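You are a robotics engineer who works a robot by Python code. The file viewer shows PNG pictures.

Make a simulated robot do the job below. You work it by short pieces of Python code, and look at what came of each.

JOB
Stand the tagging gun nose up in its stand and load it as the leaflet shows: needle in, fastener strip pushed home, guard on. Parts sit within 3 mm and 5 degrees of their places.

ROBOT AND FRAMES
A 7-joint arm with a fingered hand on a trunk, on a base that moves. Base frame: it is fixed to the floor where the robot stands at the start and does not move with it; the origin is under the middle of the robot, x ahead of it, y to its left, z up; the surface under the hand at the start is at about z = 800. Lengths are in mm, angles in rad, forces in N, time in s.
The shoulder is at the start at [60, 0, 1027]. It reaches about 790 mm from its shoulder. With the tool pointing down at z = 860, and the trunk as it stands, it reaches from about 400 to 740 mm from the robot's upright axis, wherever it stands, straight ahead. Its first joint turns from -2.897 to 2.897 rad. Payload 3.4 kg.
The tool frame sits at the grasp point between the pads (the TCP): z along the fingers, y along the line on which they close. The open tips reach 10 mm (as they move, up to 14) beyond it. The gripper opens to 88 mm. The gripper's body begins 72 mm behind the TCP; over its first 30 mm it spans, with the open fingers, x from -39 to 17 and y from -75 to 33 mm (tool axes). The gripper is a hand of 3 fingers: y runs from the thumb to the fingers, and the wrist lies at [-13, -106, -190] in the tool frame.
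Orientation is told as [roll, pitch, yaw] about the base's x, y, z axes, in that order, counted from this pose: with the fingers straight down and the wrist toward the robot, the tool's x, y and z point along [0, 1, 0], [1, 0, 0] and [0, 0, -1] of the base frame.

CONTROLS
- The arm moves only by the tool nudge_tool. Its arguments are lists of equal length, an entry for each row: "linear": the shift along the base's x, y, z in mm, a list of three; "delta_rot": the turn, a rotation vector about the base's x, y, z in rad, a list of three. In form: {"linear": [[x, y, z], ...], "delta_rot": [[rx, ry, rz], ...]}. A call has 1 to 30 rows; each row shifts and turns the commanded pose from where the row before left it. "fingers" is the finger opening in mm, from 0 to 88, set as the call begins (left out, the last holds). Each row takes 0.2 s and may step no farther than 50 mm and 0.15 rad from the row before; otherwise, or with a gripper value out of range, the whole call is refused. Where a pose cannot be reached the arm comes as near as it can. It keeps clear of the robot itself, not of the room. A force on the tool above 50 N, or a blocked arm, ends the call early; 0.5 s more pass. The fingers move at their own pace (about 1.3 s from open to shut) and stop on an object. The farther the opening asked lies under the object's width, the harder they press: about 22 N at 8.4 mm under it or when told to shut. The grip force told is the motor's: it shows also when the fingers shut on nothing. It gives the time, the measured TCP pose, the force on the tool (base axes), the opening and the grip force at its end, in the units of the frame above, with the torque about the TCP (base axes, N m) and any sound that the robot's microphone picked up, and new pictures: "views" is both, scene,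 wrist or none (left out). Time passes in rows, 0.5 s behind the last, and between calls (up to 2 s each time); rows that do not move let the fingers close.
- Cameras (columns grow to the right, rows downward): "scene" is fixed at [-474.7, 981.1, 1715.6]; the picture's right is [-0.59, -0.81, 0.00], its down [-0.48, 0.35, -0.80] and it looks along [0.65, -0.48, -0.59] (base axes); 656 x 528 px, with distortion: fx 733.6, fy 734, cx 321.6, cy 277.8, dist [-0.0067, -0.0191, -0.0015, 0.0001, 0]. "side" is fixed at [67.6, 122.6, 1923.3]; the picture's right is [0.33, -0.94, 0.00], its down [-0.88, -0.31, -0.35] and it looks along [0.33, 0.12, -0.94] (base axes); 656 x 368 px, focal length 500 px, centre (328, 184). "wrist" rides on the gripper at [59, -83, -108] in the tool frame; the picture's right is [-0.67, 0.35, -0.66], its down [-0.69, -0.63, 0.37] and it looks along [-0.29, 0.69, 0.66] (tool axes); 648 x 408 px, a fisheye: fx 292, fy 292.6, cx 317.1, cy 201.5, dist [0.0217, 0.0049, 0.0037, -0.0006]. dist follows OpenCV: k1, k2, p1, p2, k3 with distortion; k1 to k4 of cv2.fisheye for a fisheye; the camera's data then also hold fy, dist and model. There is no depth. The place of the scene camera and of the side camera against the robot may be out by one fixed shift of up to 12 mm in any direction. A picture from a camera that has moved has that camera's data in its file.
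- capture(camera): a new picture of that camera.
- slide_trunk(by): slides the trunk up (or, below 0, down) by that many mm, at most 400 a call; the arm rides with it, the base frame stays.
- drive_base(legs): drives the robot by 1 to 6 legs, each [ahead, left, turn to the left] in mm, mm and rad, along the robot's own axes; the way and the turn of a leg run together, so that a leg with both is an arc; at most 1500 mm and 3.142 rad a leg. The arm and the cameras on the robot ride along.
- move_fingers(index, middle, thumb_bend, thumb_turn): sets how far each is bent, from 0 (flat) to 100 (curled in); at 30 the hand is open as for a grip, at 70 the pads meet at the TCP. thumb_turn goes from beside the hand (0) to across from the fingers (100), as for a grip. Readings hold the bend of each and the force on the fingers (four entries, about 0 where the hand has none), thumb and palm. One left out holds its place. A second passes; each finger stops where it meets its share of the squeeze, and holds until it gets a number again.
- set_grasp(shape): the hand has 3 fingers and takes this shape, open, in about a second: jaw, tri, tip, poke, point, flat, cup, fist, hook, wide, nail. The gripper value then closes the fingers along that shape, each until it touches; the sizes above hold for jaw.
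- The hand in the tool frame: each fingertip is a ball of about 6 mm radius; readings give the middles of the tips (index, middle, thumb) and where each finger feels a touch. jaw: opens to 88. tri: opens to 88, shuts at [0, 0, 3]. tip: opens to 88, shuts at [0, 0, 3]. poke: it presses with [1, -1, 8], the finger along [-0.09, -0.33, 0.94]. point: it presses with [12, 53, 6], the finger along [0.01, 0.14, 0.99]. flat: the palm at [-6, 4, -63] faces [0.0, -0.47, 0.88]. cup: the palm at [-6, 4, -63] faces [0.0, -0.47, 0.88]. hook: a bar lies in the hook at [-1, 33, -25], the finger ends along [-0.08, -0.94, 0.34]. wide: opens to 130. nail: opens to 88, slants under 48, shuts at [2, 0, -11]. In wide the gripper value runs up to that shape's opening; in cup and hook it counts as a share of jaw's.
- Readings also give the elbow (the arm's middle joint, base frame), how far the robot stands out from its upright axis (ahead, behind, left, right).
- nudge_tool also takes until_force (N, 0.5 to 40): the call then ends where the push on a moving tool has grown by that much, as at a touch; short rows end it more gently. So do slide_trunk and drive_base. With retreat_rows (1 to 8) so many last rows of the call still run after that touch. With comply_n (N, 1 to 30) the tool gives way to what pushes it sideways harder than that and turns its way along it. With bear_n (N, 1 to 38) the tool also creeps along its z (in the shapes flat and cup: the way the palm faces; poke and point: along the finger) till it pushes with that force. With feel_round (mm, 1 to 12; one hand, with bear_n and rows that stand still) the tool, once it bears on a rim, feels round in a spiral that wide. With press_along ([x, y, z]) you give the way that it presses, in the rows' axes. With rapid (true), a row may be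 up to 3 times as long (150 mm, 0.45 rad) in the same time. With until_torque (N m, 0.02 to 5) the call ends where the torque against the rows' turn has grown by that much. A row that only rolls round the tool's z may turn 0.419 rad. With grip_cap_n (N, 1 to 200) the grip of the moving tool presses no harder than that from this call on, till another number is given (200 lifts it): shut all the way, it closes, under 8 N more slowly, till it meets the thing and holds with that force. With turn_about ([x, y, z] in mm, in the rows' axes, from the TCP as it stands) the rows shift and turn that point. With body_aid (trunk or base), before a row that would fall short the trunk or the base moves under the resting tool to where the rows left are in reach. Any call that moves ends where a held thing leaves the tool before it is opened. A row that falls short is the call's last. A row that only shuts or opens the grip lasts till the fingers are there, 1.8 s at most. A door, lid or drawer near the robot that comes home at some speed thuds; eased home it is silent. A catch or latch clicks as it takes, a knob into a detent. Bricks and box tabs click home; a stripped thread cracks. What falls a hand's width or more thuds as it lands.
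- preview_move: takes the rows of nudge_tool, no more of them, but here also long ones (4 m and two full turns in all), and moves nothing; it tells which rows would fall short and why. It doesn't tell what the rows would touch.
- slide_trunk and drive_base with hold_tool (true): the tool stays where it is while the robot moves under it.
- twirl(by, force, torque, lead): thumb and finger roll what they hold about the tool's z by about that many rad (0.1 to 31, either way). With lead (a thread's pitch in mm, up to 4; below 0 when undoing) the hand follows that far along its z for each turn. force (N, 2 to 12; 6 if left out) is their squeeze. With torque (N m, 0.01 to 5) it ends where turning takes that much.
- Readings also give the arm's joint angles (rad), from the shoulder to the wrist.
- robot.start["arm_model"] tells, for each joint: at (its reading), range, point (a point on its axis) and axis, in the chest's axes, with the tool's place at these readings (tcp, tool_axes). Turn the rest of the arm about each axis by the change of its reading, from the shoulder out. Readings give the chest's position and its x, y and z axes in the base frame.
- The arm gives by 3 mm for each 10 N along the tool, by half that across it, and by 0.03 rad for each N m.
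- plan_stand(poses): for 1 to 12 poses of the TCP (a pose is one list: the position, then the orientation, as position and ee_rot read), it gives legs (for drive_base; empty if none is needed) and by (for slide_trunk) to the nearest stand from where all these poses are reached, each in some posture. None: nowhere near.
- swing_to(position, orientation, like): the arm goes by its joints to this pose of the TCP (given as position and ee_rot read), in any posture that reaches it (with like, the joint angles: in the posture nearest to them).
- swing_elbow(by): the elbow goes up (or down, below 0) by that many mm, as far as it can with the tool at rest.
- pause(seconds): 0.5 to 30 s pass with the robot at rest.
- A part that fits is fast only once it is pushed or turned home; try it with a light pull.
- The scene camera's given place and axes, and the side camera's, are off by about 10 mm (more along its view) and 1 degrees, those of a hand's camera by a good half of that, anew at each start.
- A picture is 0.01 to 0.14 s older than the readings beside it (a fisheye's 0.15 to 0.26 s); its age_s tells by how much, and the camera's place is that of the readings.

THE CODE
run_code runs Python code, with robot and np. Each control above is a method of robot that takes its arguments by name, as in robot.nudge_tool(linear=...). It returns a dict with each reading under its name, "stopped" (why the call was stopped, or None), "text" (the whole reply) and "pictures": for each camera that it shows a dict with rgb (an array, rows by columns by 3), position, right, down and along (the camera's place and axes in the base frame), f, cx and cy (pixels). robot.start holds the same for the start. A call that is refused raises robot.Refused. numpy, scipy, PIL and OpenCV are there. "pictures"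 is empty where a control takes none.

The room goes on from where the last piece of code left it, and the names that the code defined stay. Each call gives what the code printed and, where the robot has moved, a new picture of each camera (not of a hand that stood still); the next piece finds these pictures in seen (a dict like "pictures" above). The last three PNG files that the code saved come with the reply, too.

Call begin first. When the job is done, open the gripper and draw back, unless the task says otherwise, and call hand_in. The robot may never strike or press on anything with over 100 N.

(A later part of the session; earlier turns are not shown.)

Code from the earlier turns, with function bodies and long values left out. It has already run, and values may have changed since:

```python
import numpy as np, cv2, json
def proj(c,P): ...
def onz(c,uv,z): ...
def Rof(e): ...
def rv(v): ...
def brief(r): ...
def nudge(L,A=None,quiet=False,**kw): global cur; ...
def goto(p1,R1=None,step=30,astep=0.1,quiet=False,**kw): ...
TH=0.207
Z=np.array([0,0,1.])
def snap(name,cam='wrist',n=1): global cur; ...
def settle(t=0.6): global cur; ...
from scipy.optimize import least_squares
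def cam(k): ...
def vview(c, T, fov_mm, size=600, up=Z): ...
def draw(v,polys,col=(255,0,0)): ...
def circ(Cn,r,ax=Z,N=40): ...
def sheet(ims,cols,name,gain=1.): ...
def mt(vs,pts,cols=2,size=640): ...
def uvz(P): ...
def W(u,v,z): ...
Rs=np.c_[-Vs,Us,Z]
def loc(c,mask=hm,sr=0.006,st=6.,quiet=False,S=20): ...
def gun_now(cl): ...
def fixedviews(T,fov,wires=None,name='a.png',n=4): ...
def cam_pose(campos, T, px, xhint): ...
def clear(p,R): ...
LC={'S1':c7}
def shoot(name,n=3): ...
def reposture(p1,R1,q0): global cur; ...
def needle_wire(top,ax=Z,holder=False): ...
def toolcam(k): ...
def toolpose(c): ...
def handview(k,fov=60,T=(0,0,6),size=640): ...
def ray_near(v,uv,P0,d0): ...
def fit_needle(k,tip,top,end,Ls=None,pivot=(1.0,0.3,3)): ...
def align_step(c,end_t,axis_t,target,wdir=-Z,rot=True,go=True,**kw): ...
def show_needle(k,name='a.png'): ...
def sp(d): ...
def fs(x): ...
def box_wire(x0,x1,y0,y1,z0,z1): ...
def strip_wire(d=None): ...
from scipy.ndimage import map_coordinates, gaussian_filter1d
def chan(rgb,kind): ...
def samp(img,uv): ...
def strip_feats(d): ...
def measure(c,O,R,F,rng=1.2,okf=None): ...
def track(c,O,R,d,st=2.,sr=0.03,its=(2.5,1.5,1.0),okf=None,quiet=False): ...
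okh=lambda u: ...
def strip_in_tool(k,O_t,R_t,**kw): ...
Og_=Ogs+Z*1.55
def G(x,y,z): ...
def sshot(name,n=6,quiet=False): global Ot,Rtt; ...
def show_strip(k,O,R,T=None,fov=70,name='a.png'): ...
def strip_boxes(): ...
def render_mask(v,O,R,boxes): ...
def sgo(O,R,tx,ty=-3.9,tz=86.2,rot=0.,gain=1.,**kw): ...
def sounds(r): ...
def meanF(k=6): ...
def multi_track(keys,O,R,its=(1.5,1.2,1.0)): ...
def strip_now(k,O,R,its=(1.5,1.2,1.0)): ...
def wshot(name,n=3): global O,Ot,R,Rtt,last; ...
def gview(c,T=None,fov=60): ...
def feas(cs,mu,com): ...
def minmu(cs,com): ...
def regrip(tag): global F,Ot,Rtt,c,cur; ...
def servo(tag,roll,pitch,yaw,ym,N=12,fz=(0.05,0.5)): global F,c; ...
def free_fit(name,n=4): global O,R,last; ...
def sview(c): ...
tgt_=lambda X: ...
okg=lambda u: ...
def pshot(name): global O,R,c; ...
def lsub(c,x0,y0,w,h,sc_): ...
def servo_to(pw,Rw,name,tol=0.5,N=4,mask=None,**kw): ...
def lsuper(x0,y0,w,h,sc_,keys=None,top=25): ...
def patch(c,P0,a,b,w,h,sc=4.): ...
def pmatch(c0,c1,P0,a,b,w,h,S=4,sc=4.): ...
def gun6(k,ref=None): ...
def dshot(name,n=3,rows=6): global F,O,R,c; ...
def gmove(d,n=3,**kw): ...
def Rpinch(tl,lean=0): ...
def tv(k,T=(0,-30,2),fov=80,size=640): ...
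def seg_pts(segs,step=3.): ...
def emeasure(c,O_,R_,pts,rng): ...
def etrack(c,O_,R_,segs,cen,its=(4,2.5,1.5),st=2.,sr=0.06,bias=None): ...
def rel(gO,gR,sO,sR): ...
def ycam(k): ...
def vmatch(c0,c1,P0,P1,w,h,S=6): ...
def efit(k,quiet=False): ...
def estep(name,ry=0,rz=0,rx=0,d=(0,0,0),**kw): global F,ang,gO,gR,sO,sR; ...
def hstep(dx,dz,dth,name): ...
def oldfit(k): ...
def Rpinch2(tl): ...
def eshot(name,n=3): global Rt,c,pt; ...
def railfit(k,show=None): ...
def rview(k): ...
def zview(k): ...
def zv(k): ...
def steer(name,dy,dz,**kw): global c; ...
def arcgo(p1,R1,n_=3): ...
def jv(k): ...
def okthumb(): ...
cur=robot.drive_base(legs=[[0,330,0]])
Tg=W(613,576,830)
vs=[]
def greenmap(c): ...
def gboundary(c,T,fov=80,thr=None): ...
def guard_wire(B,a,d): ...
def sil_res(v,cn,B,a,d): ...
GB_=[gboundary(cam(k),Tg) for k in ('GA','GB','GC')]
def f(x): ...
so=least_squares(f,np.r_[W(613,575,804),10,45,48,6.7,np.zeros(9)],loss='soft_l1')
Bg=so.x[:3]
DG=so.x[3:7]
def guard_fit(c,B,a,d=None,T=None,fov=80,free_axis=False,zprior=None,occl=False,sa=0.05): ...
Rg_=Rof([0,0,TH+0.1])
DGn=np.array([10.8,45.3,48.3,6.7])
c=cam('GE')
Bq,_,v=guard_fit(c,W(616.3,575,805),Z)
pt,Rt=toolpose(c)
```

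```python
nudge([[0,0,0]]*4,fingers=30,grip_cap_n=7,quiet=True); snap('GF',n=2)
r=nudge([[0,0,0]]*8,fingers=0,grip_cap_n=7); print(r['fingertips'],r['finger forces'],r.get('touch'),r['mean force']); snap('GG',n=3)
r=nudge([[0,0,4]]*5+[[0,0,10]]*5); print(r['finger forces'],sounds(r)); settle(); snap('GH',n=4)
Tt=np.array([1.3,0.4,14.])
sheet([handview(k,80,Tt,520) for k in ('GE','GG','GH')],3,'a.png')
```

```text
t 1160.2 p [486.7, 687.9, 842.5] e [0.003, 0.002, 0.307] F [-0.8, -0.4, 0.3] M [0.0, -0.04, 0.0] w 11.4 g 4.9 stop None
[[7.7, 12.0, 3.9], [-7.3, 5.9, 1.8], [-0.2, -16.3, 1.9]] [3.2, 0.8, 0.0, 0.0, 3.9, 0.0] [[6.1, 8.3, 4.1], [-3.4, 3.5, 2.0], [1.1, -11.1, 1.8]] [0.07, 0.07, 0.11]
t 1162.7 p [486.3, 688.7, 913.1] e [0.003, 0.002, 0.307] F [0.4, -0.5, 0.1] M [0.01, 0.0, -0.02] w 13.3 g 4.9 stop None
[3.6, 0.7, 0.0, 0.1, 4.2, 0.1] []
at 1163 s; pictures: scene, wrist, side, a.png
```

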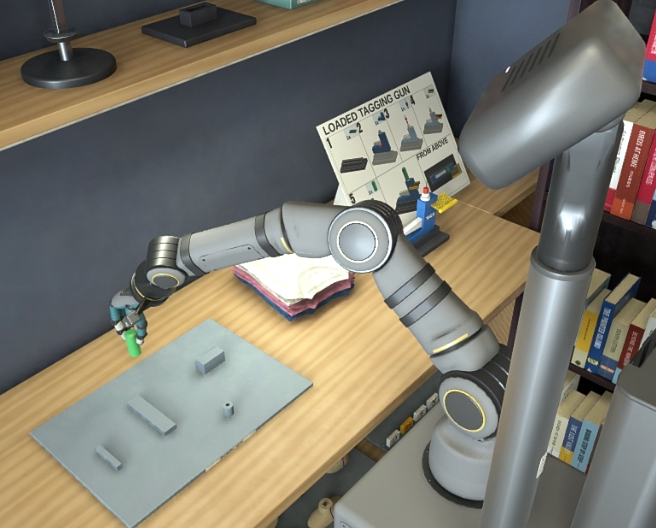

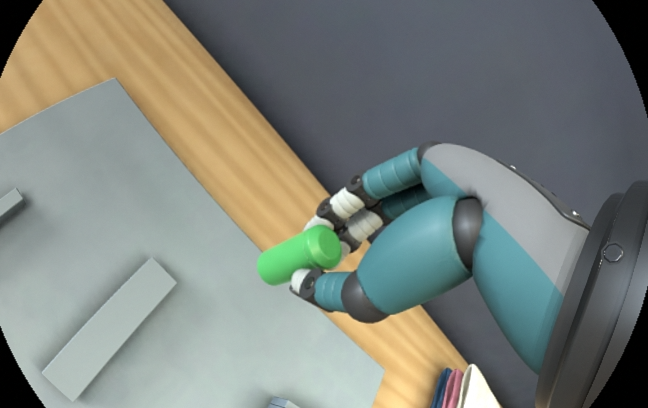

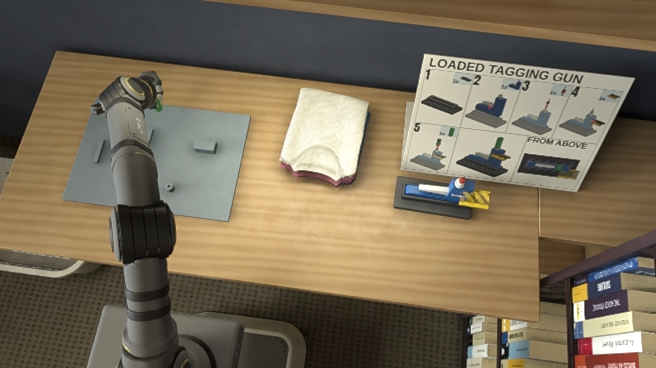

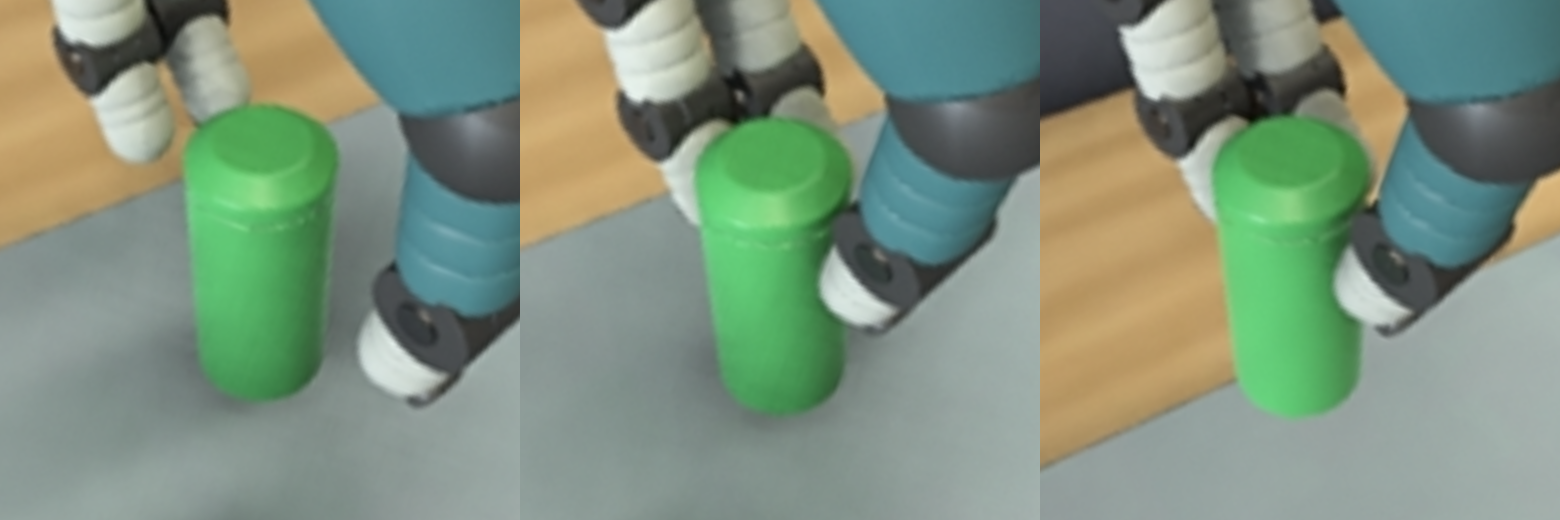

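```python
def gboundary(c,T,fov=80,thr=None,up=None):
    v=vview(c,T,fov,480) if up is None else vview(c,T,fov,480,up=up); im=v['rgb'].astype(float); g=cv2.GaussianBlur(im[...,1]-np.maximum(im[...,0],im[...,2]),(0,0),1.2)
    m=(g>28).astype(np.uint8); nl_,lab,st_,ce=cv2.connectedComponentsWithStats(m); i=1+np.argmax(st_[1:,4]); m=(lab==i).astype(np.uint8)
    cn=max(cv2.findContours(m,cv2.RETR_EXTERNAL,cv2.CHAIN_APPROX_NONE)[0],key=len)[:,0,:].astype(float)
    # refine along the normal on the colour step
    out=[]; N=len(cn); ss=np.arange(-9,9.01,0.5)
    for i in range(0,N,4):
        t=cn[(i+6)%N]-cn[i-6]; t/=np.linalg.norm(t)+1e-9; nn=np.array([-t[1],t[0]]); uv=cn[i]+ss[:,None]*nn
        pr=np.stack([map_coordinates(im[...,ch],[uv[:,1],uv[:,0]],order=1) for ch in range(3)],1); gg=np.linalg.norm(gaussian_filter1d(pr,3,axis=0,order=1,mode='nearest'),axis=1); j=np.argmax(gg[4:-4])+4
        if 4<j<len(ss)-5: out.append(cn[i]+ss[j]*nn)
    return v,np.array(out)
UPt=np.array([0,0,-1.])
def hand_fit(k,B=(2,0,37.),a=(0,0,-1.),d=None,pz=None,quiet=False):
    d=DGn if d is None else d; B=np.array(B,float); a=np.array(a,float)
    v,cn=gboundary(toolcam(k),np.array([1.3,0.4,14.]),80,up=UPt)
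    def ax(x): q=a+np.array([x[3],x[4],0]); return q/np.linalg.norm(q)
    f=lambda x: np.r_[sil_res(v,cn,B+x[:3],ax(x),d)/1.0,x[:2]/4,x[2]/(pz or 4),x[3:]/0.08]
    so=least_squares(f,np.zeros(5),loss='cauchy',x_scale='jac'); B2=B+so.x[:3]; a2=ax(so.x); sd_=np.sqrt(np.diag(np.linalg.inv(so.jac.T@so.jac)))
    if not quiet: print(k,'base',np.round(B2,2),'tilt deg',np.round(np.degrees(a2[:2]),2),'at tips',np.round(B2+a2*(B2[2]-3),1),'med',np.round(np.median(np.abs(so.fun)),2),'sd',np.round(sd_[:3],2))
    return B2,a2,draw(v,guard_wire(B2,a2,d))
# size from the free-standing views
GB_=[gboundary(cam(k),Tg) for k in ('GA','GB','GC','GD','GE')]
def f(x):
    return np.r_[np.concatenate([sil_res(v,cn,x[:3]+x[7+3*i:10+3*i],Z,x[3:7]) for i,(v,cn) in enumerate(GB_)])/1.5,x[7:]/0.15,(x[6]-6.7)/0.3,(x[5]-x[4]-3)/0.5,(x[2]-804.5)/0.1]
so=least_squares(f,np.r_[W(616.5,575,804.5),10.5,45,48,6.7,np.zeros(15)],loss='soft_l1'); DGn=so.x[3:7]; print(uvz(so.x[:3]),DGn)
vs=[hand_fit(k)[2] for k in ('GE','GG','GH')]
settle(5); snap('GI',n=4); print(cur['finger forces'],cur['fingertips']); vs.append(hand_fit('GI')[2]); sheet(vs,2,'a.png')
```

```text
[617.38 575.05 804.58] [10.36 45.79 48.79  6.7 ]
GE base [ 1.53  0.18 36.87] tilt deg [ 0.35 -0.36] at tips [ 1.7 -0.   3. ] med 0.61 sd [0.1  0.16 0.29]
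GG base [ 3.47 -3.25 34.46] tilt deg [ 3.09 -1.66] at tips [ 5.2 -4.2  3.1] med 0.52 sd [0.08 0.12 0.25]
GH base [ 4.35 -3.28 34.5 ] tilt deg [ 1.91 -0.82] at tips [ 5.4 -3.7  3. ] med 0.5 sd [0.11 0.15 0.33]
[3.7, 0.7, 0.0, 0.1, 4.2, 0.0] [[8.3, 11.8, 2.6], [-6.7, 5.1, 2.6], [0.7, -15.2, 1.8]]
GI base [ 4.28 -3.2  34.66] tilt deg [ 1.92 -0.7 ] at tips [ 5.3 -3.6  3. ] med 0.49 sd [0.11 0.15 0.33]
at 1168 s; pictures: scene, wrist, side, a.png
```

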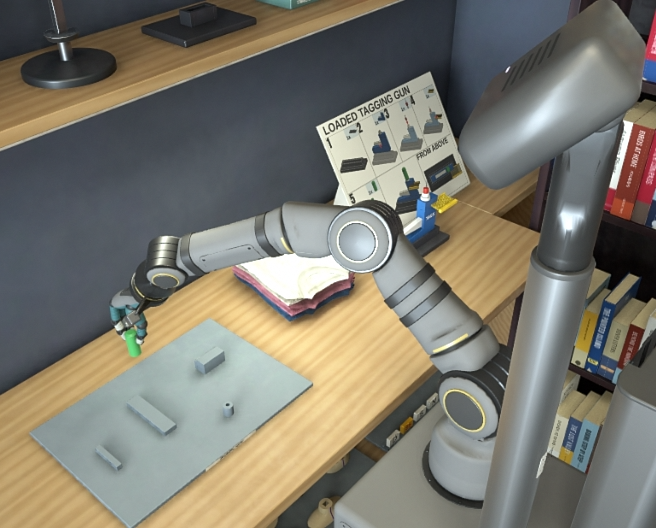

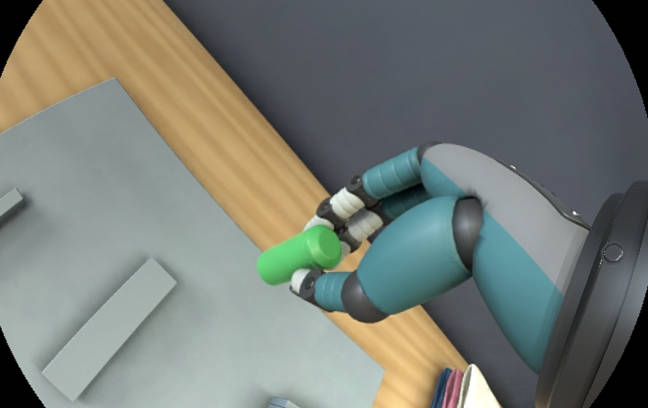

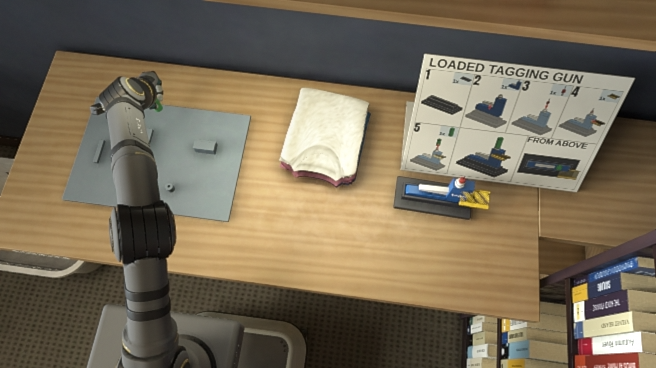

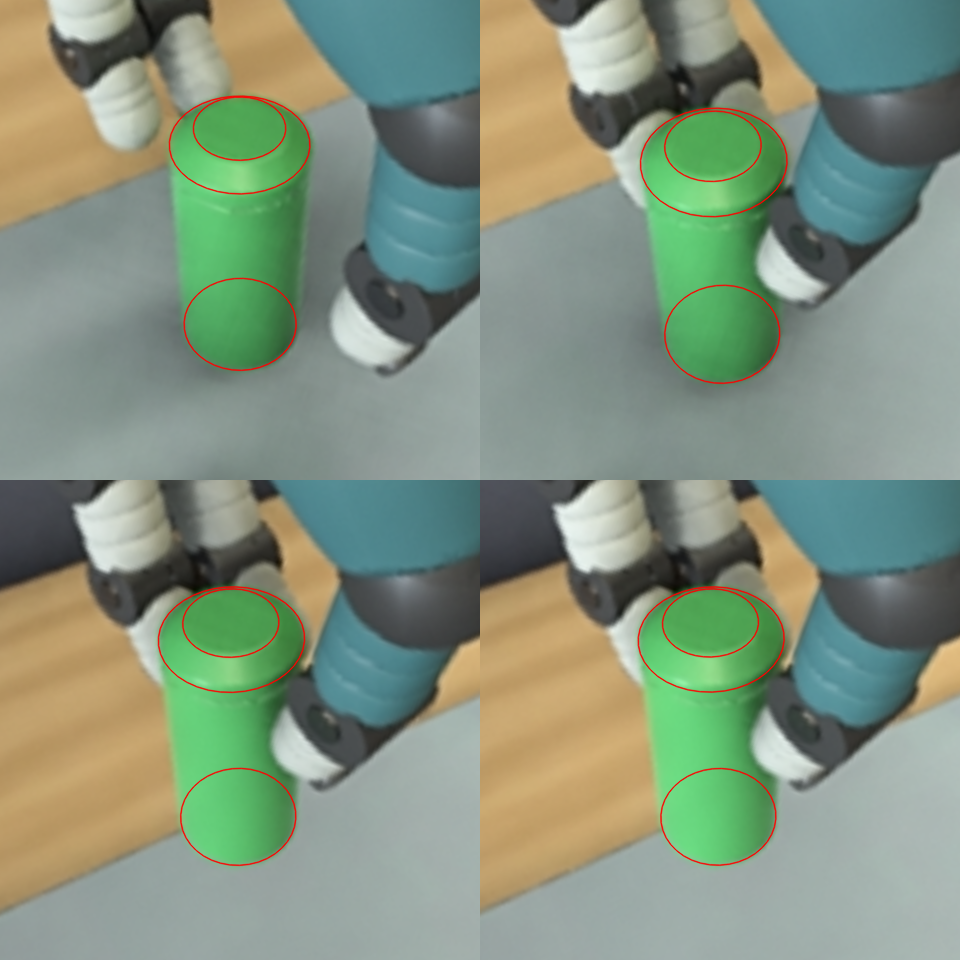

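```python
goto(W(560,560,1000),Rg_,step=15,quiet=True)
goto(W(460,330,1050),Rof([0,0,TH]),step=20); print(cur['finger forces'],cur['joint angles'])
cur=robot.drive_base(legs=[[0,-305,0]]); brief(cur); print(uvz(np.r_[cur['robot x, y, heading'][:2],0]),cur['finger forces'],sounds(cur)); assert not cur['stopped']
Rgp=Rof([0,0,TH-0.1])
goto(G(-10,-5,235),Rgp,step=15); print(cur['joint angles'])
c=shoot('M0',4); Bt,at,v=hand_fit('M0',B=(3.4,-1.9,36.9),pz=0.02)
sheet([v,vview(c,G(-34,0,130),90,480)],2,'a.png')
```

```text
t 1174.1 p [386.0, 417.6, 1048.5] e [-0.006, -0.003, 0.207] F [-0.2, -0.3, 0.7] M [-0.03, 0.02, -0.04] w 12.8 g 5.4 stop None
[3.4, 1.0, 0.1, 0.0, 3.9, 0.0] [0.771, -0.105, 0.492, 1.934, 0.316, 0.688, -0.44]
t 1176.2 p [449.8, 119.8, 1048.5] e [-0.006, -0.005, 0.205] F [0.4, -0.2, 0.3] M [-0.01, -0.02, 0.0] w 10.9 g 5.7 stop None
[-11.3   89.23   0.  ] [4.6, 0.7, 0.0, 0.0, 4.8, 0.1] []
t 1179.1 p [518.9, -44.6, 1048.1] e [0.0, 0.004, 0.109] F [-0.1, -0.2, 0.1] M [0.02, 0.04, 0.02] w 8.8 g 5.5 stop None
[0.881, 0.309, 0.318, 1.47, 0.269, 0.82, -0.625]
loc n 46 med px 0.02 rot mrad [1.12 0.19 0.59] shift [-0.85  0.37 -0.32] sd [0.26 0.57 0.26]
M0 base [ 3.07 -2.25 36.9 ] tilt deg [ 2.42 -0.29] at tips [ 4.5 -2.4  3. ] med 0.94 sd [0.06 0.09 0.02]
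at 1180 s; pictures: scene, wrist, side, a.png
```

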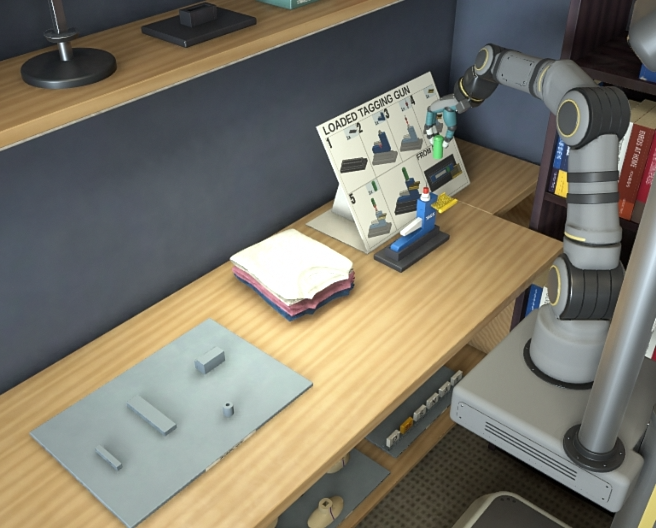

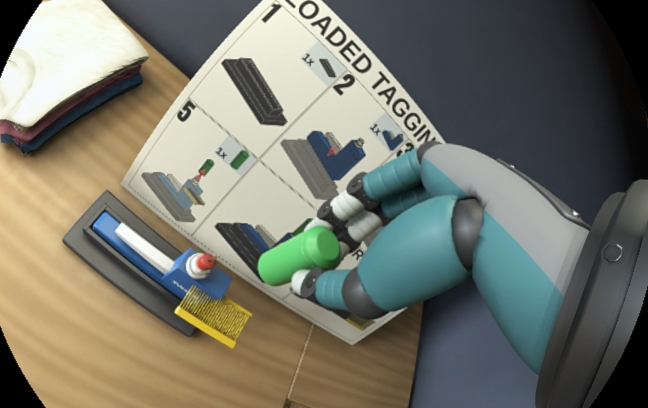

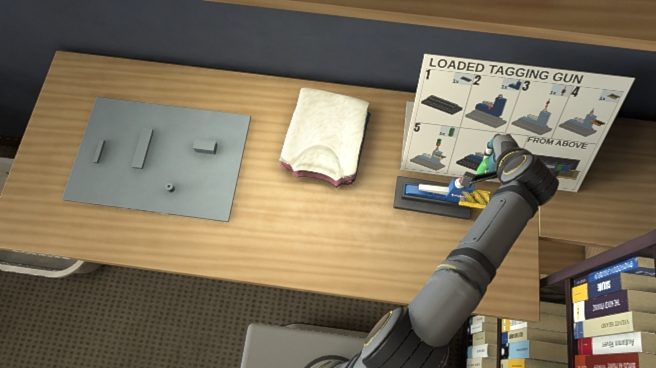

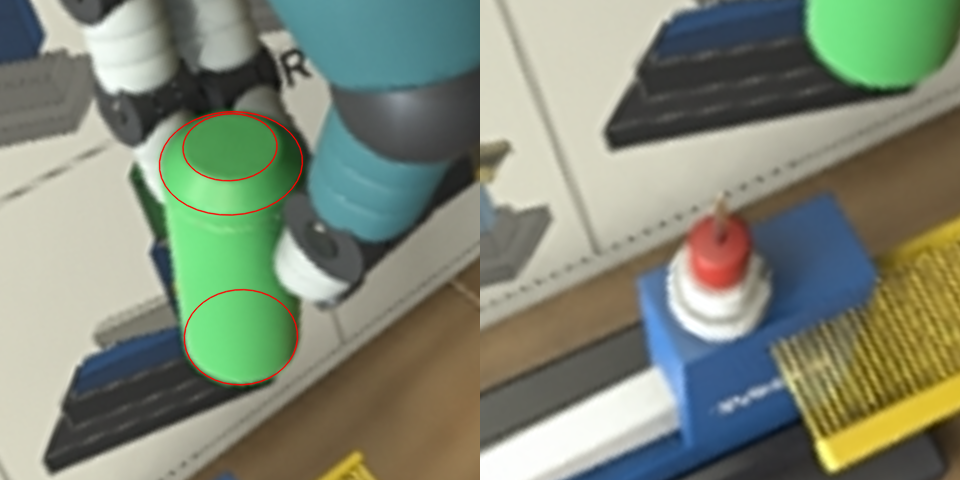

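```python
print(cur['fingertips'],cur['finger forces'],cur.get('touch'))
Nose=G(-34.0,0.5,118.1)
def galign(name,zb,go=True,**kw):
    # guard's rim centre to the nose axis at height zb
    global c,Bt,at,pt,Rt
    c=LC[name]; pt,Rt=toolpose(c); e=pt+Rt@Bt; a=Rt@at; w_=np.cross(a,Z); tg=Nose+Z*(zb-118.1); d=tg-(pt+rv(w_)@Rt@Bt)
    print(name,'rim',np.round(Rs.T@(e-Nose)+[0,0,118.1],2),'tilt deg',np.round(np.degrees(Rs.T@a)[:2],2),'F',cur['ft_force'],cur['finger forces'])
    if go:
        N=int(max(3,np.ceil(np.linalg.norm(d)/3),np.ceil(np.linalg.norm(w_)/0.02))); N=min(N,30); return nudge([d/N]*N,[w_/N]*N,quiet=True,**kw)
def gshot(name):
    global Bt,at
    settle(); snap(name,n=4); LC[name],_=loc(cam(name),quiet=True); Bt,at,v=hand_fit(name,B=(Bt[0],Bt[1],36.9),a=at,pz=0.02); return v
galign('M0',160,until_force=3); v=gshot('M1'); galign('M1',160,go=False)
vs=[vview(LC[k],G(-34,0,130),60,640) for k in ('M0','M1')]; sheet(vs,2,'a.png')
```

```text
[[6.8, 12.2, 3.8], [-6.9, 5.2, 3.2], [-0.6, -15.4, 3.0]] [4.5, 1.1, 0.1, 0.0, 4.5, 0.1] [[6.6, 9.6, 3.5], [-3.2, 3.2, 2.9], [0.1, -10.8, 2.6]]
M0 rim [ 20.94  -8.18 198.43] tilt deg [-2.46 -0.08] F [0.4, 0.2, 0.3] [4.5, 1.1, 0.1, 0.0, 4.5, 0.1]
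M1 base [ 4.12 -2.64 36.9 ] tilt deg [0.69 1.99] at tips [ 4.5 -1.5  3. ] med 1.14 sd [0.07 0.1  0.02]
M1 rim [ -0.85   2.06 158.4 ] tilt deg [1.61 2.01] F [-0.4, -0.5, -0.4] [4.3, 1.0, 0.0, 0.0, 4.9, 0.1]
at 1184 s; pictures: scene, wrist, side, a.png
```

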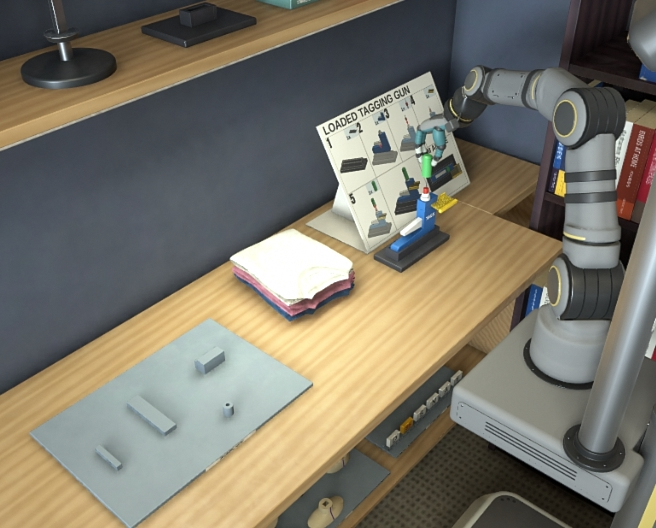

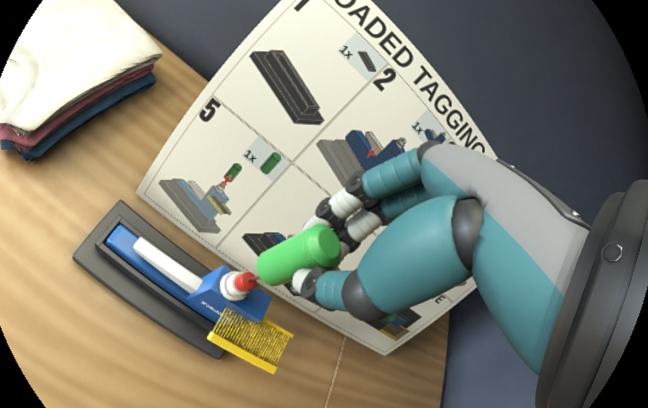

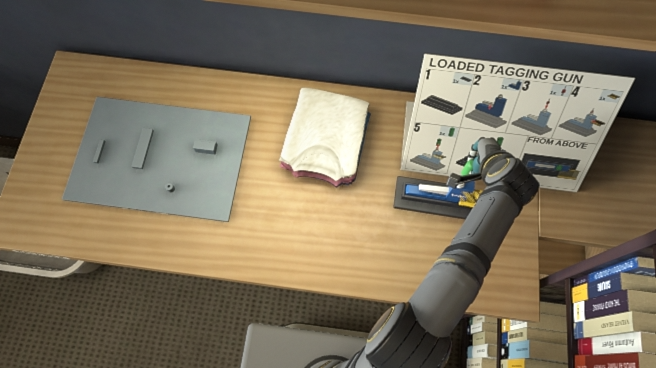

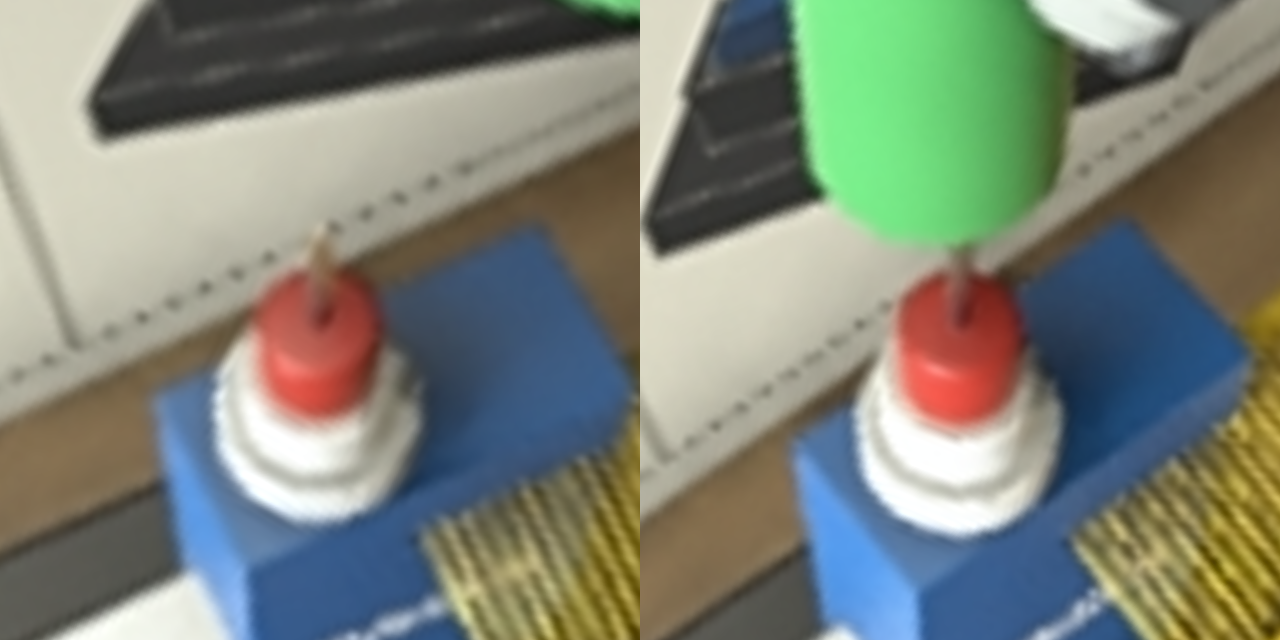

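```python
for k in ('M0','M1'): pass
print(np.round(Rs.T@(mt(vs,[(320,317),(960,318)])[0]-Og_),2),[np.round(Rs.T@(onz(v_,uv,G(0,0,129.2)[2])-Og_),2) for v_,uv in zip(vs,[(320,317),(320,318)])])
def rimpts(k,B,a,d):
    # edge points of the lower rim (near half), both side lines, the top face and the shoulder
    v=vview(toolcam(k),np.array([1.3,0.4,14.]),80,480,up=UPt); im=cv2.GaussianBlur(v['rgb'].astype(np.float32),(0,0),1.0); return v,im
def model_pts(B,a,d,cpos):
    w=cpos-(B+a*24); w-=a*(w@a); w/=np.linalg.norm(w); s=np.cross(a,w); out=[]
    def add(Cn,r,angs,tag):
        for t in np.radians(angs): out.append((Cn+r*(np.cos(t)*w+np.sin(t)*s),-np.sin(t)*w+np.cos(t)*s,tag))
    add(B,d[0],np.arange(-72,73,6),0)
    add(B+a*d[2],d[3],np.arange(-80,81,10),1)
    add(B+a*d[1],d[0],np.r_[np.arange(95,150,8),np.arange(215,266,8)],2)
    for h in np.arange(3,42,2.):
        dist=cpos-(B+a*h); dist-=a*(dist@a); ph=np.arccos(d[0]/np.linalg.norm(dist))
        for sg in (1,-1): out.append((B+a*h+d[0]*(np.cos(ph)*w+sg*np.sin(ph)*s),a,3 if sg>0 else 4))
    return out
def hand_fit2(k,B,a,d,pz=0.02,fitd=False,quiet=False):
    v,im=rimpts(k,B,a,d); cp_=v['position']; B=np.array(B,float); a=np.array(a,float); d=np.array(d,float); z0=B[2]
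    for rng in (8,5,4):
        mp=model_pts(B,a,d,cp_); obs=[]; ss=np.arange(-rng-4,rng+4.01,0.5)
        for j,(P,D,tag) in enumerate(mp):
            u0,u1=proj(v,[P,P+D]); t=(u1-u0)/np.linalg.norm(u1-u0); nn=np.array([-t[1],t[0]]); uv=u0+ss[:,None,None]*nn+np.linspace(-3,3,5)[None,:,None]*t
            pr=np.stack([map_coordinates(im[...,ch],[uv[...,1],uv[...,0]],order=1).mean(1) for ch in range(3)],1)
            gg=np.linalg.norm(gaussian_filter1d(pr,3,axis=0,order=1,mode='nearest'),axis=1)[8:-8]; i=np.argmax(gg)
            if 0<i<len(gg)-1: obs.append((j,u0+(ss[8:-8][i]+.25*(gg[i-1]-gg[i+1])/(gg[i-1]-2*gg[i]+gg[i+1]))*nn,nn))
        J=[o[0] for o in obs]; UV=np.array([o[1] for o in obs]); NN=np.array([o[2] for o in obs])
        def un(x):
            q=a+np.array([x[3],x[4],0]); return B+x[:3],q/np.linalg.norm(q),d+(x[5:9] if fitd else 0)
        def f(x):
            B_,a_,d_=un(x); P=np.array([m[0] for m in model_pts(B_,a_,d_,cp_)])[J]
            return np.r_[((proj(v,P)-UV)*NN).sum(1)/0.7,x[:2]/4,(B_[2]-z0)/pz,x[3:5]/(1e-4 if fitd else 0.08),x[5:]/1.]
        so=least_squares(f,np.zeros(9),loss='cauchy',x_scale='jac'); B,a,d=un(so.x)
    if not quiet: print(k,'base',np.round(B,2),'tilt',np.round(np.degrees(a[:2]),2),'tips',np.round(B+a*(B[2]-3),1),'d',np.round(d,2),'n',len(J),'med',np.round(np.median(np.abs(so.fun[:len(J)])),2))
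    return B,a,d,draw(v,guard_wire(B,a,d))
pt_,Rt_=toolpose(cam('GE')); a0=Rt_.T@Z
B0,_,DG2,v0=hand_fit2('GE',[1.5,0.2,37.1],a0,DGn,fitd=True)
vs2=[v0]
for k in ('GG','GI','M0','M1'):
    Bt,at,_,v=hand_fit2(k,[3.4,-2,37.1],np.array([0.03,0,-1]),DG2); vs2.append(v)
    hand_fit2(k,[3.4,-2,37.1],np.array([0.03,0,-1]),DG2,pz=3)
sheet(vs2,3,'a.png')
```

```text
[-33.84   0.27 129.88] [array([-33.71,   0.6 , 129.2 ]), array([-33.61,   0.52, 129.2 ])]
GE base [ 1.5   0.24 37.1 ] tilt [ 0.24 -0.22] tips [1.6 0.1 3. ] d [10.32 45.88 48.34  6.45] n 94 med 0.77
GG base [ 2.74 -2.12 37.1 ] tilt [2.11 0.44] tips [ 4.  -1.9  3. ] d [10.32 45.88 48.34  6.45] n 83 med 0.86
GG base [ 3.27 -2.93 35.41] tilt [ 2.43 -0.38] tips [ 4.6 -3.1  3. ] d [10.32 45.88 48.34  6.45] n 84 med 0.81
GI base [ 3.5  -2.25 37.1 ] tilt [1.13 1.3 ] tips [ 4.2 -1.5  3. ] d [10.32 45.88 48.34  6.45] n 86 med 0.89
GI base [ 4.03 -2.99 35.49] tilt [1.44 0.54] tips [ 4.8 -2.7  3. ] d [10.32 45.88 48.34  6.45] n 85 med 0.5
M0 base [ 3.05 -2.21 37.1 ] tilt [2.15 0.24] tips [ 4.3 -2.1  3. ] d [10.32 45.88 48.34  6.45] n 73 med 0.99
M0 base [ 4.82 -4.92 31.34] tilt [ 3.24 -2.25] tips [ 6.4 -6.   3.1] d [10.32 45.88 48.34  6.45] n 80 med 0.68
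M1 base [ 3.88 -2.75 37.1 ] tilt [1.07 2.3 ] tips [ 4.5 -1.4  3. ] d [10.32 45.88 48.34  6.45] n 78 med 1.22
M1 base [ 5.93 -5.82 30.43] tilt [ 2.28 -0.98] tips [ 7.  -6.3  3. ] d [10.32 45.88 48.34  6.45] n 76 med 0.65
at 1184 s; pictures: a.png
```

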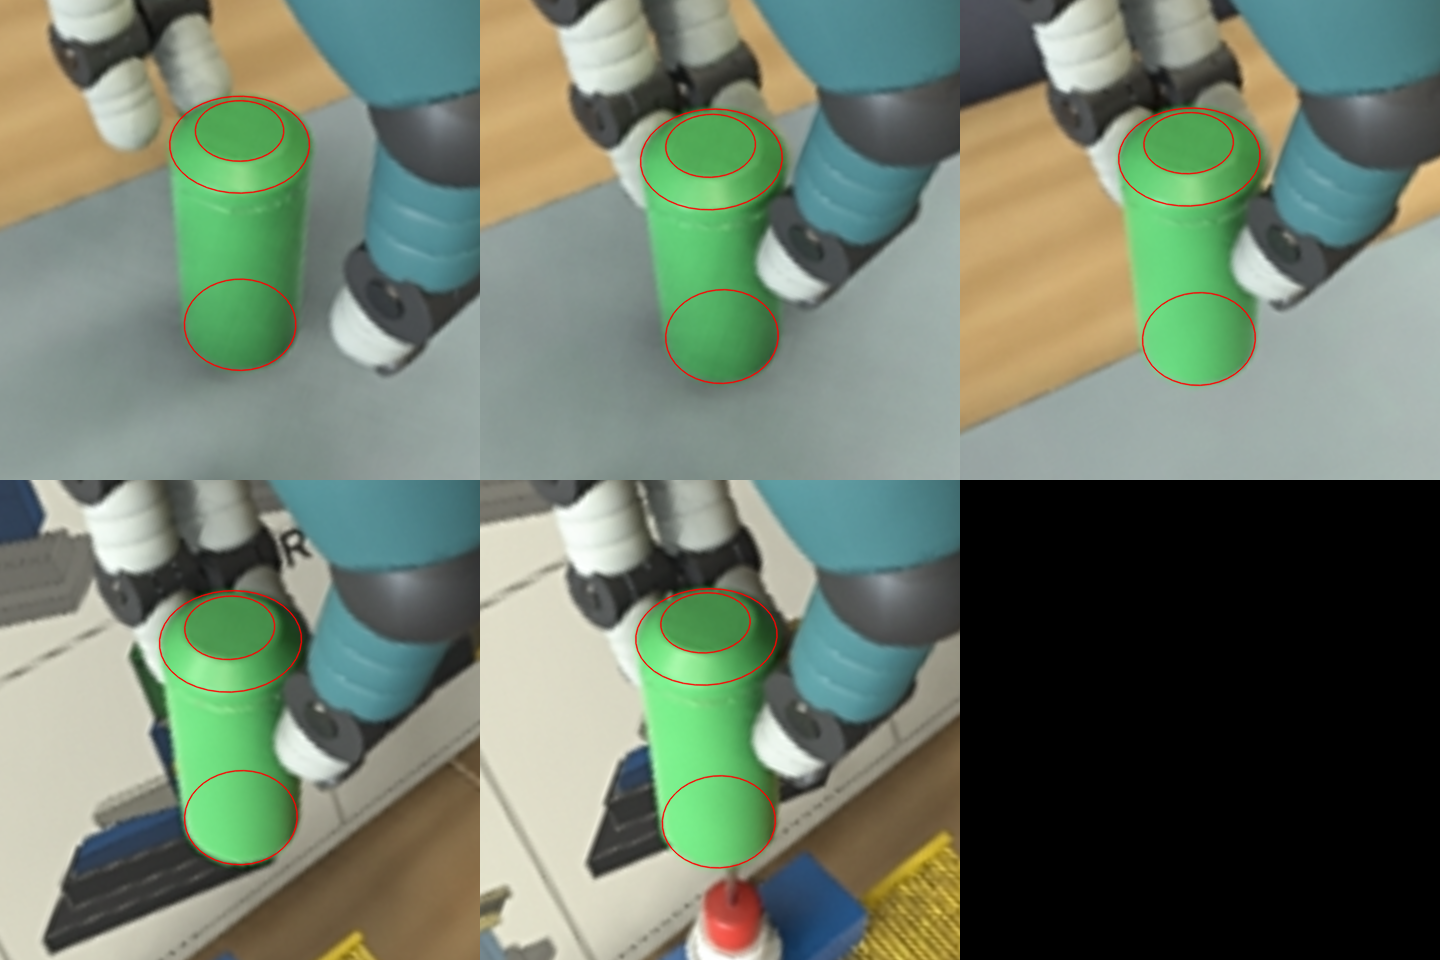

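```python
Nose=G(-33.7,0.5,118.1); DG3=DG2+[0.28,0.1,0.1,0]
def gshot(name):
    global Bt,at
    settle(); snap(name,n=4); LC[name],_=loc(cam(name),quiet=True); Bt,at,_,v=hand_fit2(name,[Bt[0],Bt[1],37.1],at,DG3); return v
Bt,at,_,v=hand_fit2('M1',[3.7,-2.4,37.1],at,DG3)
last='M1'
for i,zb in enumerate((152,138,126,121.5)):
    r=galign(last,zb,until_force=2.5); last='M2_%d'%i; v=gshot(last)
    if r['stopped']: break
galign(last,120,go=False)
v2=vview(LC[last],G(-34,0,125),60,480); draw(v2,[circ(Nose,7.8),circ(Nose-Z*10,10.5),circ(Nose+Z*3,10.5)],(0,0,255)); draw(v2,[circ(pt+Rt@Bt,10.5,Rt@at)]); sheet([v,v2],2,'a.png')
```

```text
M1 base [ 3.59 -2.47 37.1 ] tilt [1.38 1.86] tips [ 4.4 -1.4  3. ] d [10.6  45.98 48.44  6.45] n 77 med 0.88
M1 rim [ -0.63   2.19 158.17] tilt deg [0.92 1.92] F [-0.4, -0.5, -0.4] [4.3, 1.0, 0.0, 0.0, 4.9, 0.1]
M2_0 base [ 3.8  -2.78 37.1 ] tilt [1.78 2.48] tips [ 4.9 -1.3  3. ] d [10.6  45.98 48.44  6.45] n 84 med 1.05
M2_0 rim [ -0.06  -0.7  152.73] tilt deg [-0.01  0.79] F [0.2, -0.1, -0.1] [4.9, 0.7, 0.0, 0.0, 5.1, 0.1]
M2_1 base [ 1.56 -2.04 37.1 ] tilt [4.93 0.34] tips [ 4.5 -1.8  3.1] d [10.6  45.98 48.44  6.45] n 80 med 0.67
M2_1 rim [  2.    -0.54 137.74] tilt deg [-3.27 -1.81] F [-0.4, 1.0, -0.9] [4.3, 0.7, 0.1, 0.0, 4.1, 0.1]
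M2_2 base [ 2.51 -2.6  37.1 ] tilt [3.08 1.85] tips [ 4.3 -1.5  3.1] d [10.6  45.98 48.44  6.45] n 76 med 1.15
M2_2 rim [ -0.68   0.61 124.8 ] tilt deg [1.65 1.12] F [0.6, -0.4, 0.2] [4.3, 0.9, 0.0, 0.0, 4.7, 0.0]
M2_3 base [ 2.46 -2.29 37.1 ] tilt [3.17 1.55] tips [ 4.3 -1.4  3.1] d [10.6  45.98 48.44  6.45] n 79 med 0.89
M2_3 rim [  0.15  -0.38 122.52] tilt deg [ 0.47 -0.21] F [0.4, -0.6, 0.8] [4.3, 0.8, 0.1, 0.0, 4.7, 0.0]
at 1191 s; pictures: scene, wrist, side, a.png
```

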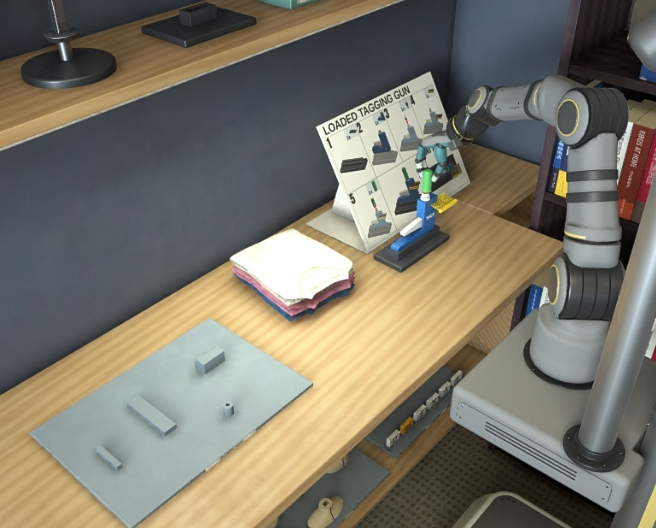

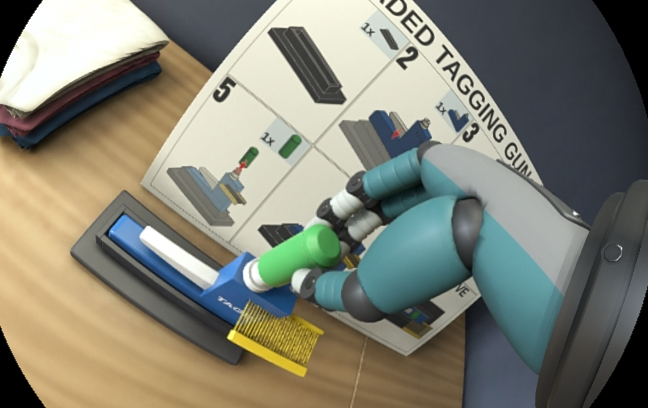

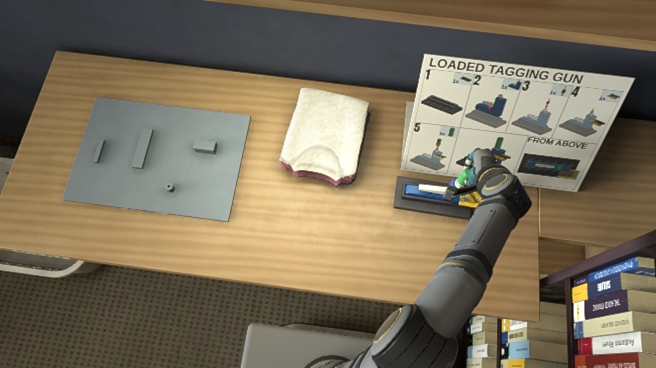

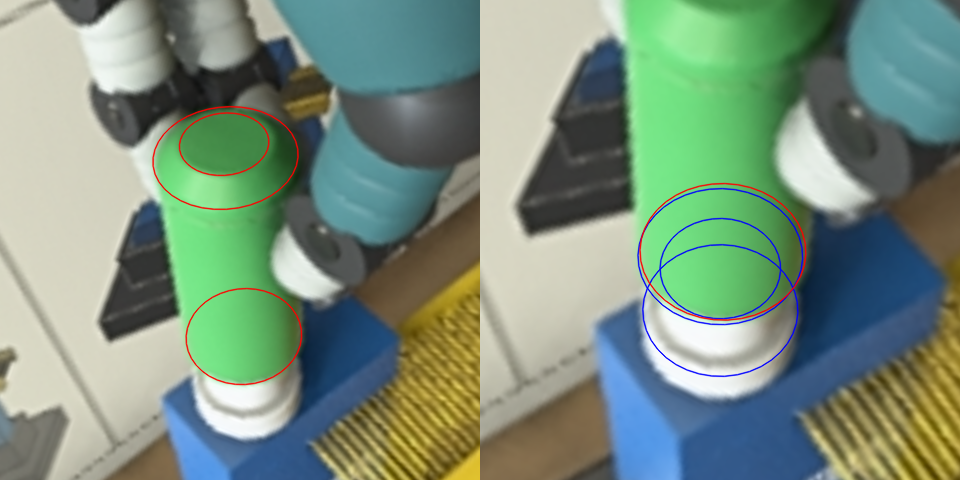

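```python
r=nudge([[0,0,-0.7]]*24,until_force=3); print(sounds(r))
r=nudge([[0,0,0]]*5,quiet=True); print(Rs.T@np.array(r['mean force']),sounds(r))
v=gshot('M3'); galign('M3',108,go=False)
def gv2(k):
    v2=vview(LC[k],G(-34,0,120),60,480); draw(v2,[circ(Nose-Z*10,10.5),circ(Nose-Z*16,10.)],(0,0,255)); return v2
sheet([v,gv2('M3')],2,'a.png')
```

```text
t 1194.6 p [521.0, -25.0, 965.7] e [0.057, -0.036, 0.108] F [0.0, 0.5, 1.1] M [0.02, -0.02, 0.02] w 11.6 g 7.1 stop stopped in row 14: the force on the tool changed by as much as was asked; the commanded pose now lies on the row's line, as far along as the tool got
[]
[ 0.04 -0.06  1.25] []
M3 base [ 2.45 -2.56 37.1 ] tilt [4.04 1.5 ] tips [ 4.9 -1.7  3.1] d [10.6  45.98 48.44  6.45] n 72 med 0.86
M3 rim [ -0.5   -1.17 115.47] tilt deg [-0.75 -0.6 ] F [-0.5, -0.3, 1.3] [5.0, 1.0, 0.0, 0.0, 5.5, 0.0]
at 1196 s; pictures: scene, wrist, side, a.png
```

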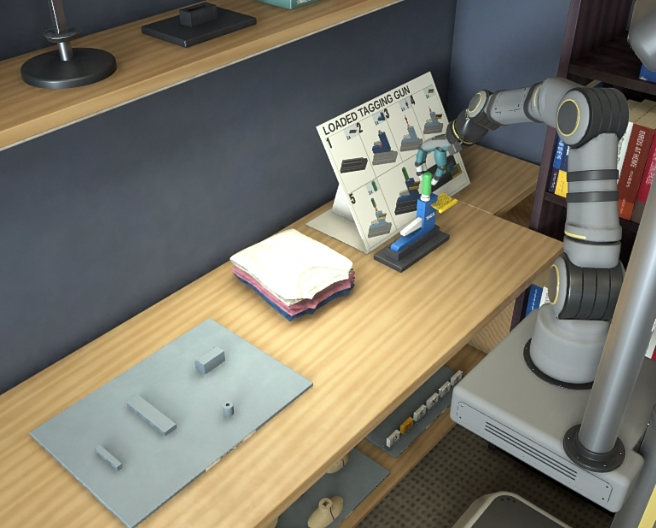

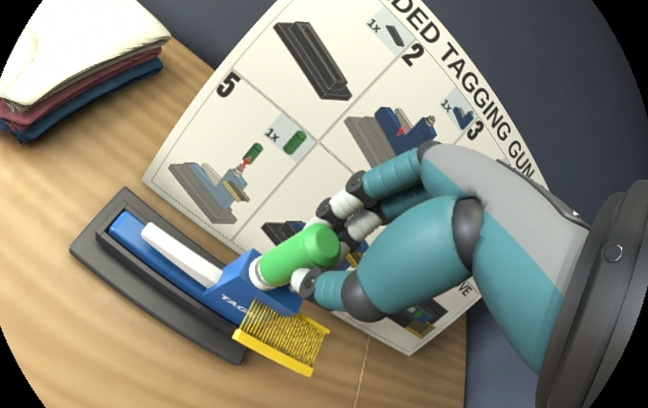

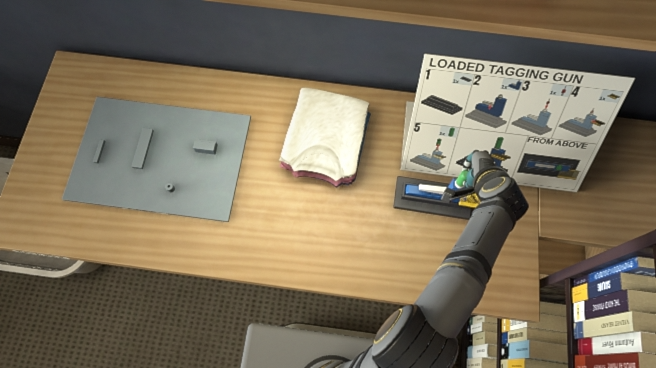

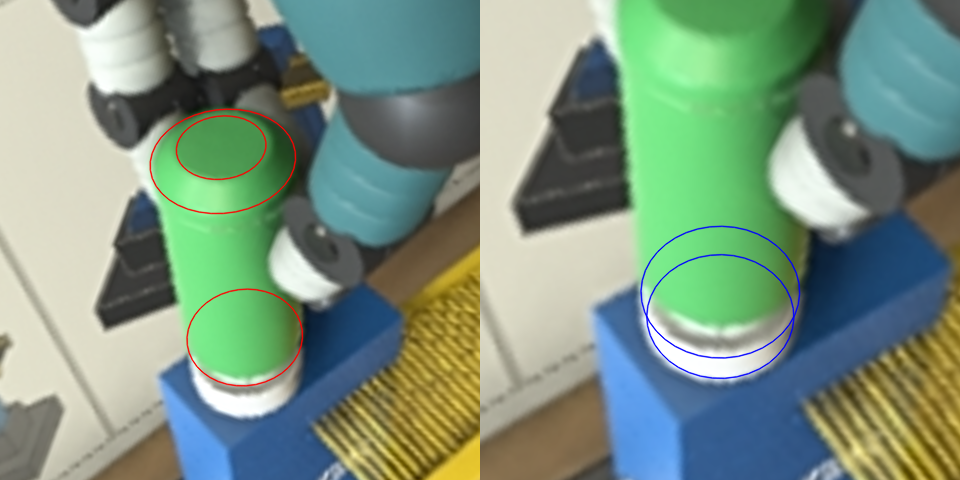

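```python
vs=[gv2('M3')]
for i in range(3):
    r=nudge([[0,0,-0.5]]*4,until_force=4,quiet=True); s1=sounds(r)
    r=nudge([[0,0,0]]*5,quiet=True); Fm=Rs.T@np.array(r['mean force']); print(np.round(Fm,1),r['finger forces'],r.get('touch'),s1,sounds(r))
    gshot('M4_%d'%i); galign('M4_%d'%i,108,go=False); vs.append(gv2('M4_%d'%i))
    if Fm[2]>4.5: break
sheet(vs,2,'a.png')
```

```text
[-0.5  0.1  3.7] [5.1, 0.5, 0.0, 0.1, 5.5, 0.1] [[6.8, 9.2, 3.6], [-4.1, 1.1, 2.6], [2.5, -11.6, 1.4]] [] []
M4_0 base [ 3.29 -3.9  37.1 ] tilt [2.65 3.46] tips [ 4.9 -1.8  3.1] d [10.6  45.98 48.44  6.45] n 77 med 0.84
M4_0 rim [ -1.25  -2.51 114.75] tilt deg [0.78 1.21] F [0.3, -0.3, 3.7] [5.0, 0.6, 0.0, 0.1, 5.5, 0.1]
[-0.1 -0.4  5.8] [5.3, 0.7, 0.1, 0.0, 6.0, 0.1] [[6.9, 9.0, 4.2], [-3.8, 1.1, 1.5], [1.3, -11.0, 2.9]] [] []
M4_1 base [ 2.88 -3.33 37.1 ] tilt [3.05 2.91] tips [ 4.7 -1.6  3.1] d [10.6  45.98 48.44  6.45] n 73 med 1.23
M4_1 rim [ -1.09  -1.8  114.18] tilt deg [0.35 0.65] F [-0.6, 0.0, 5.2] [5.3, 0.7, 0.0, 0.0, 6.0, 0.1]
at 1202 s; pictures: scene, wrist, side, a.png
```

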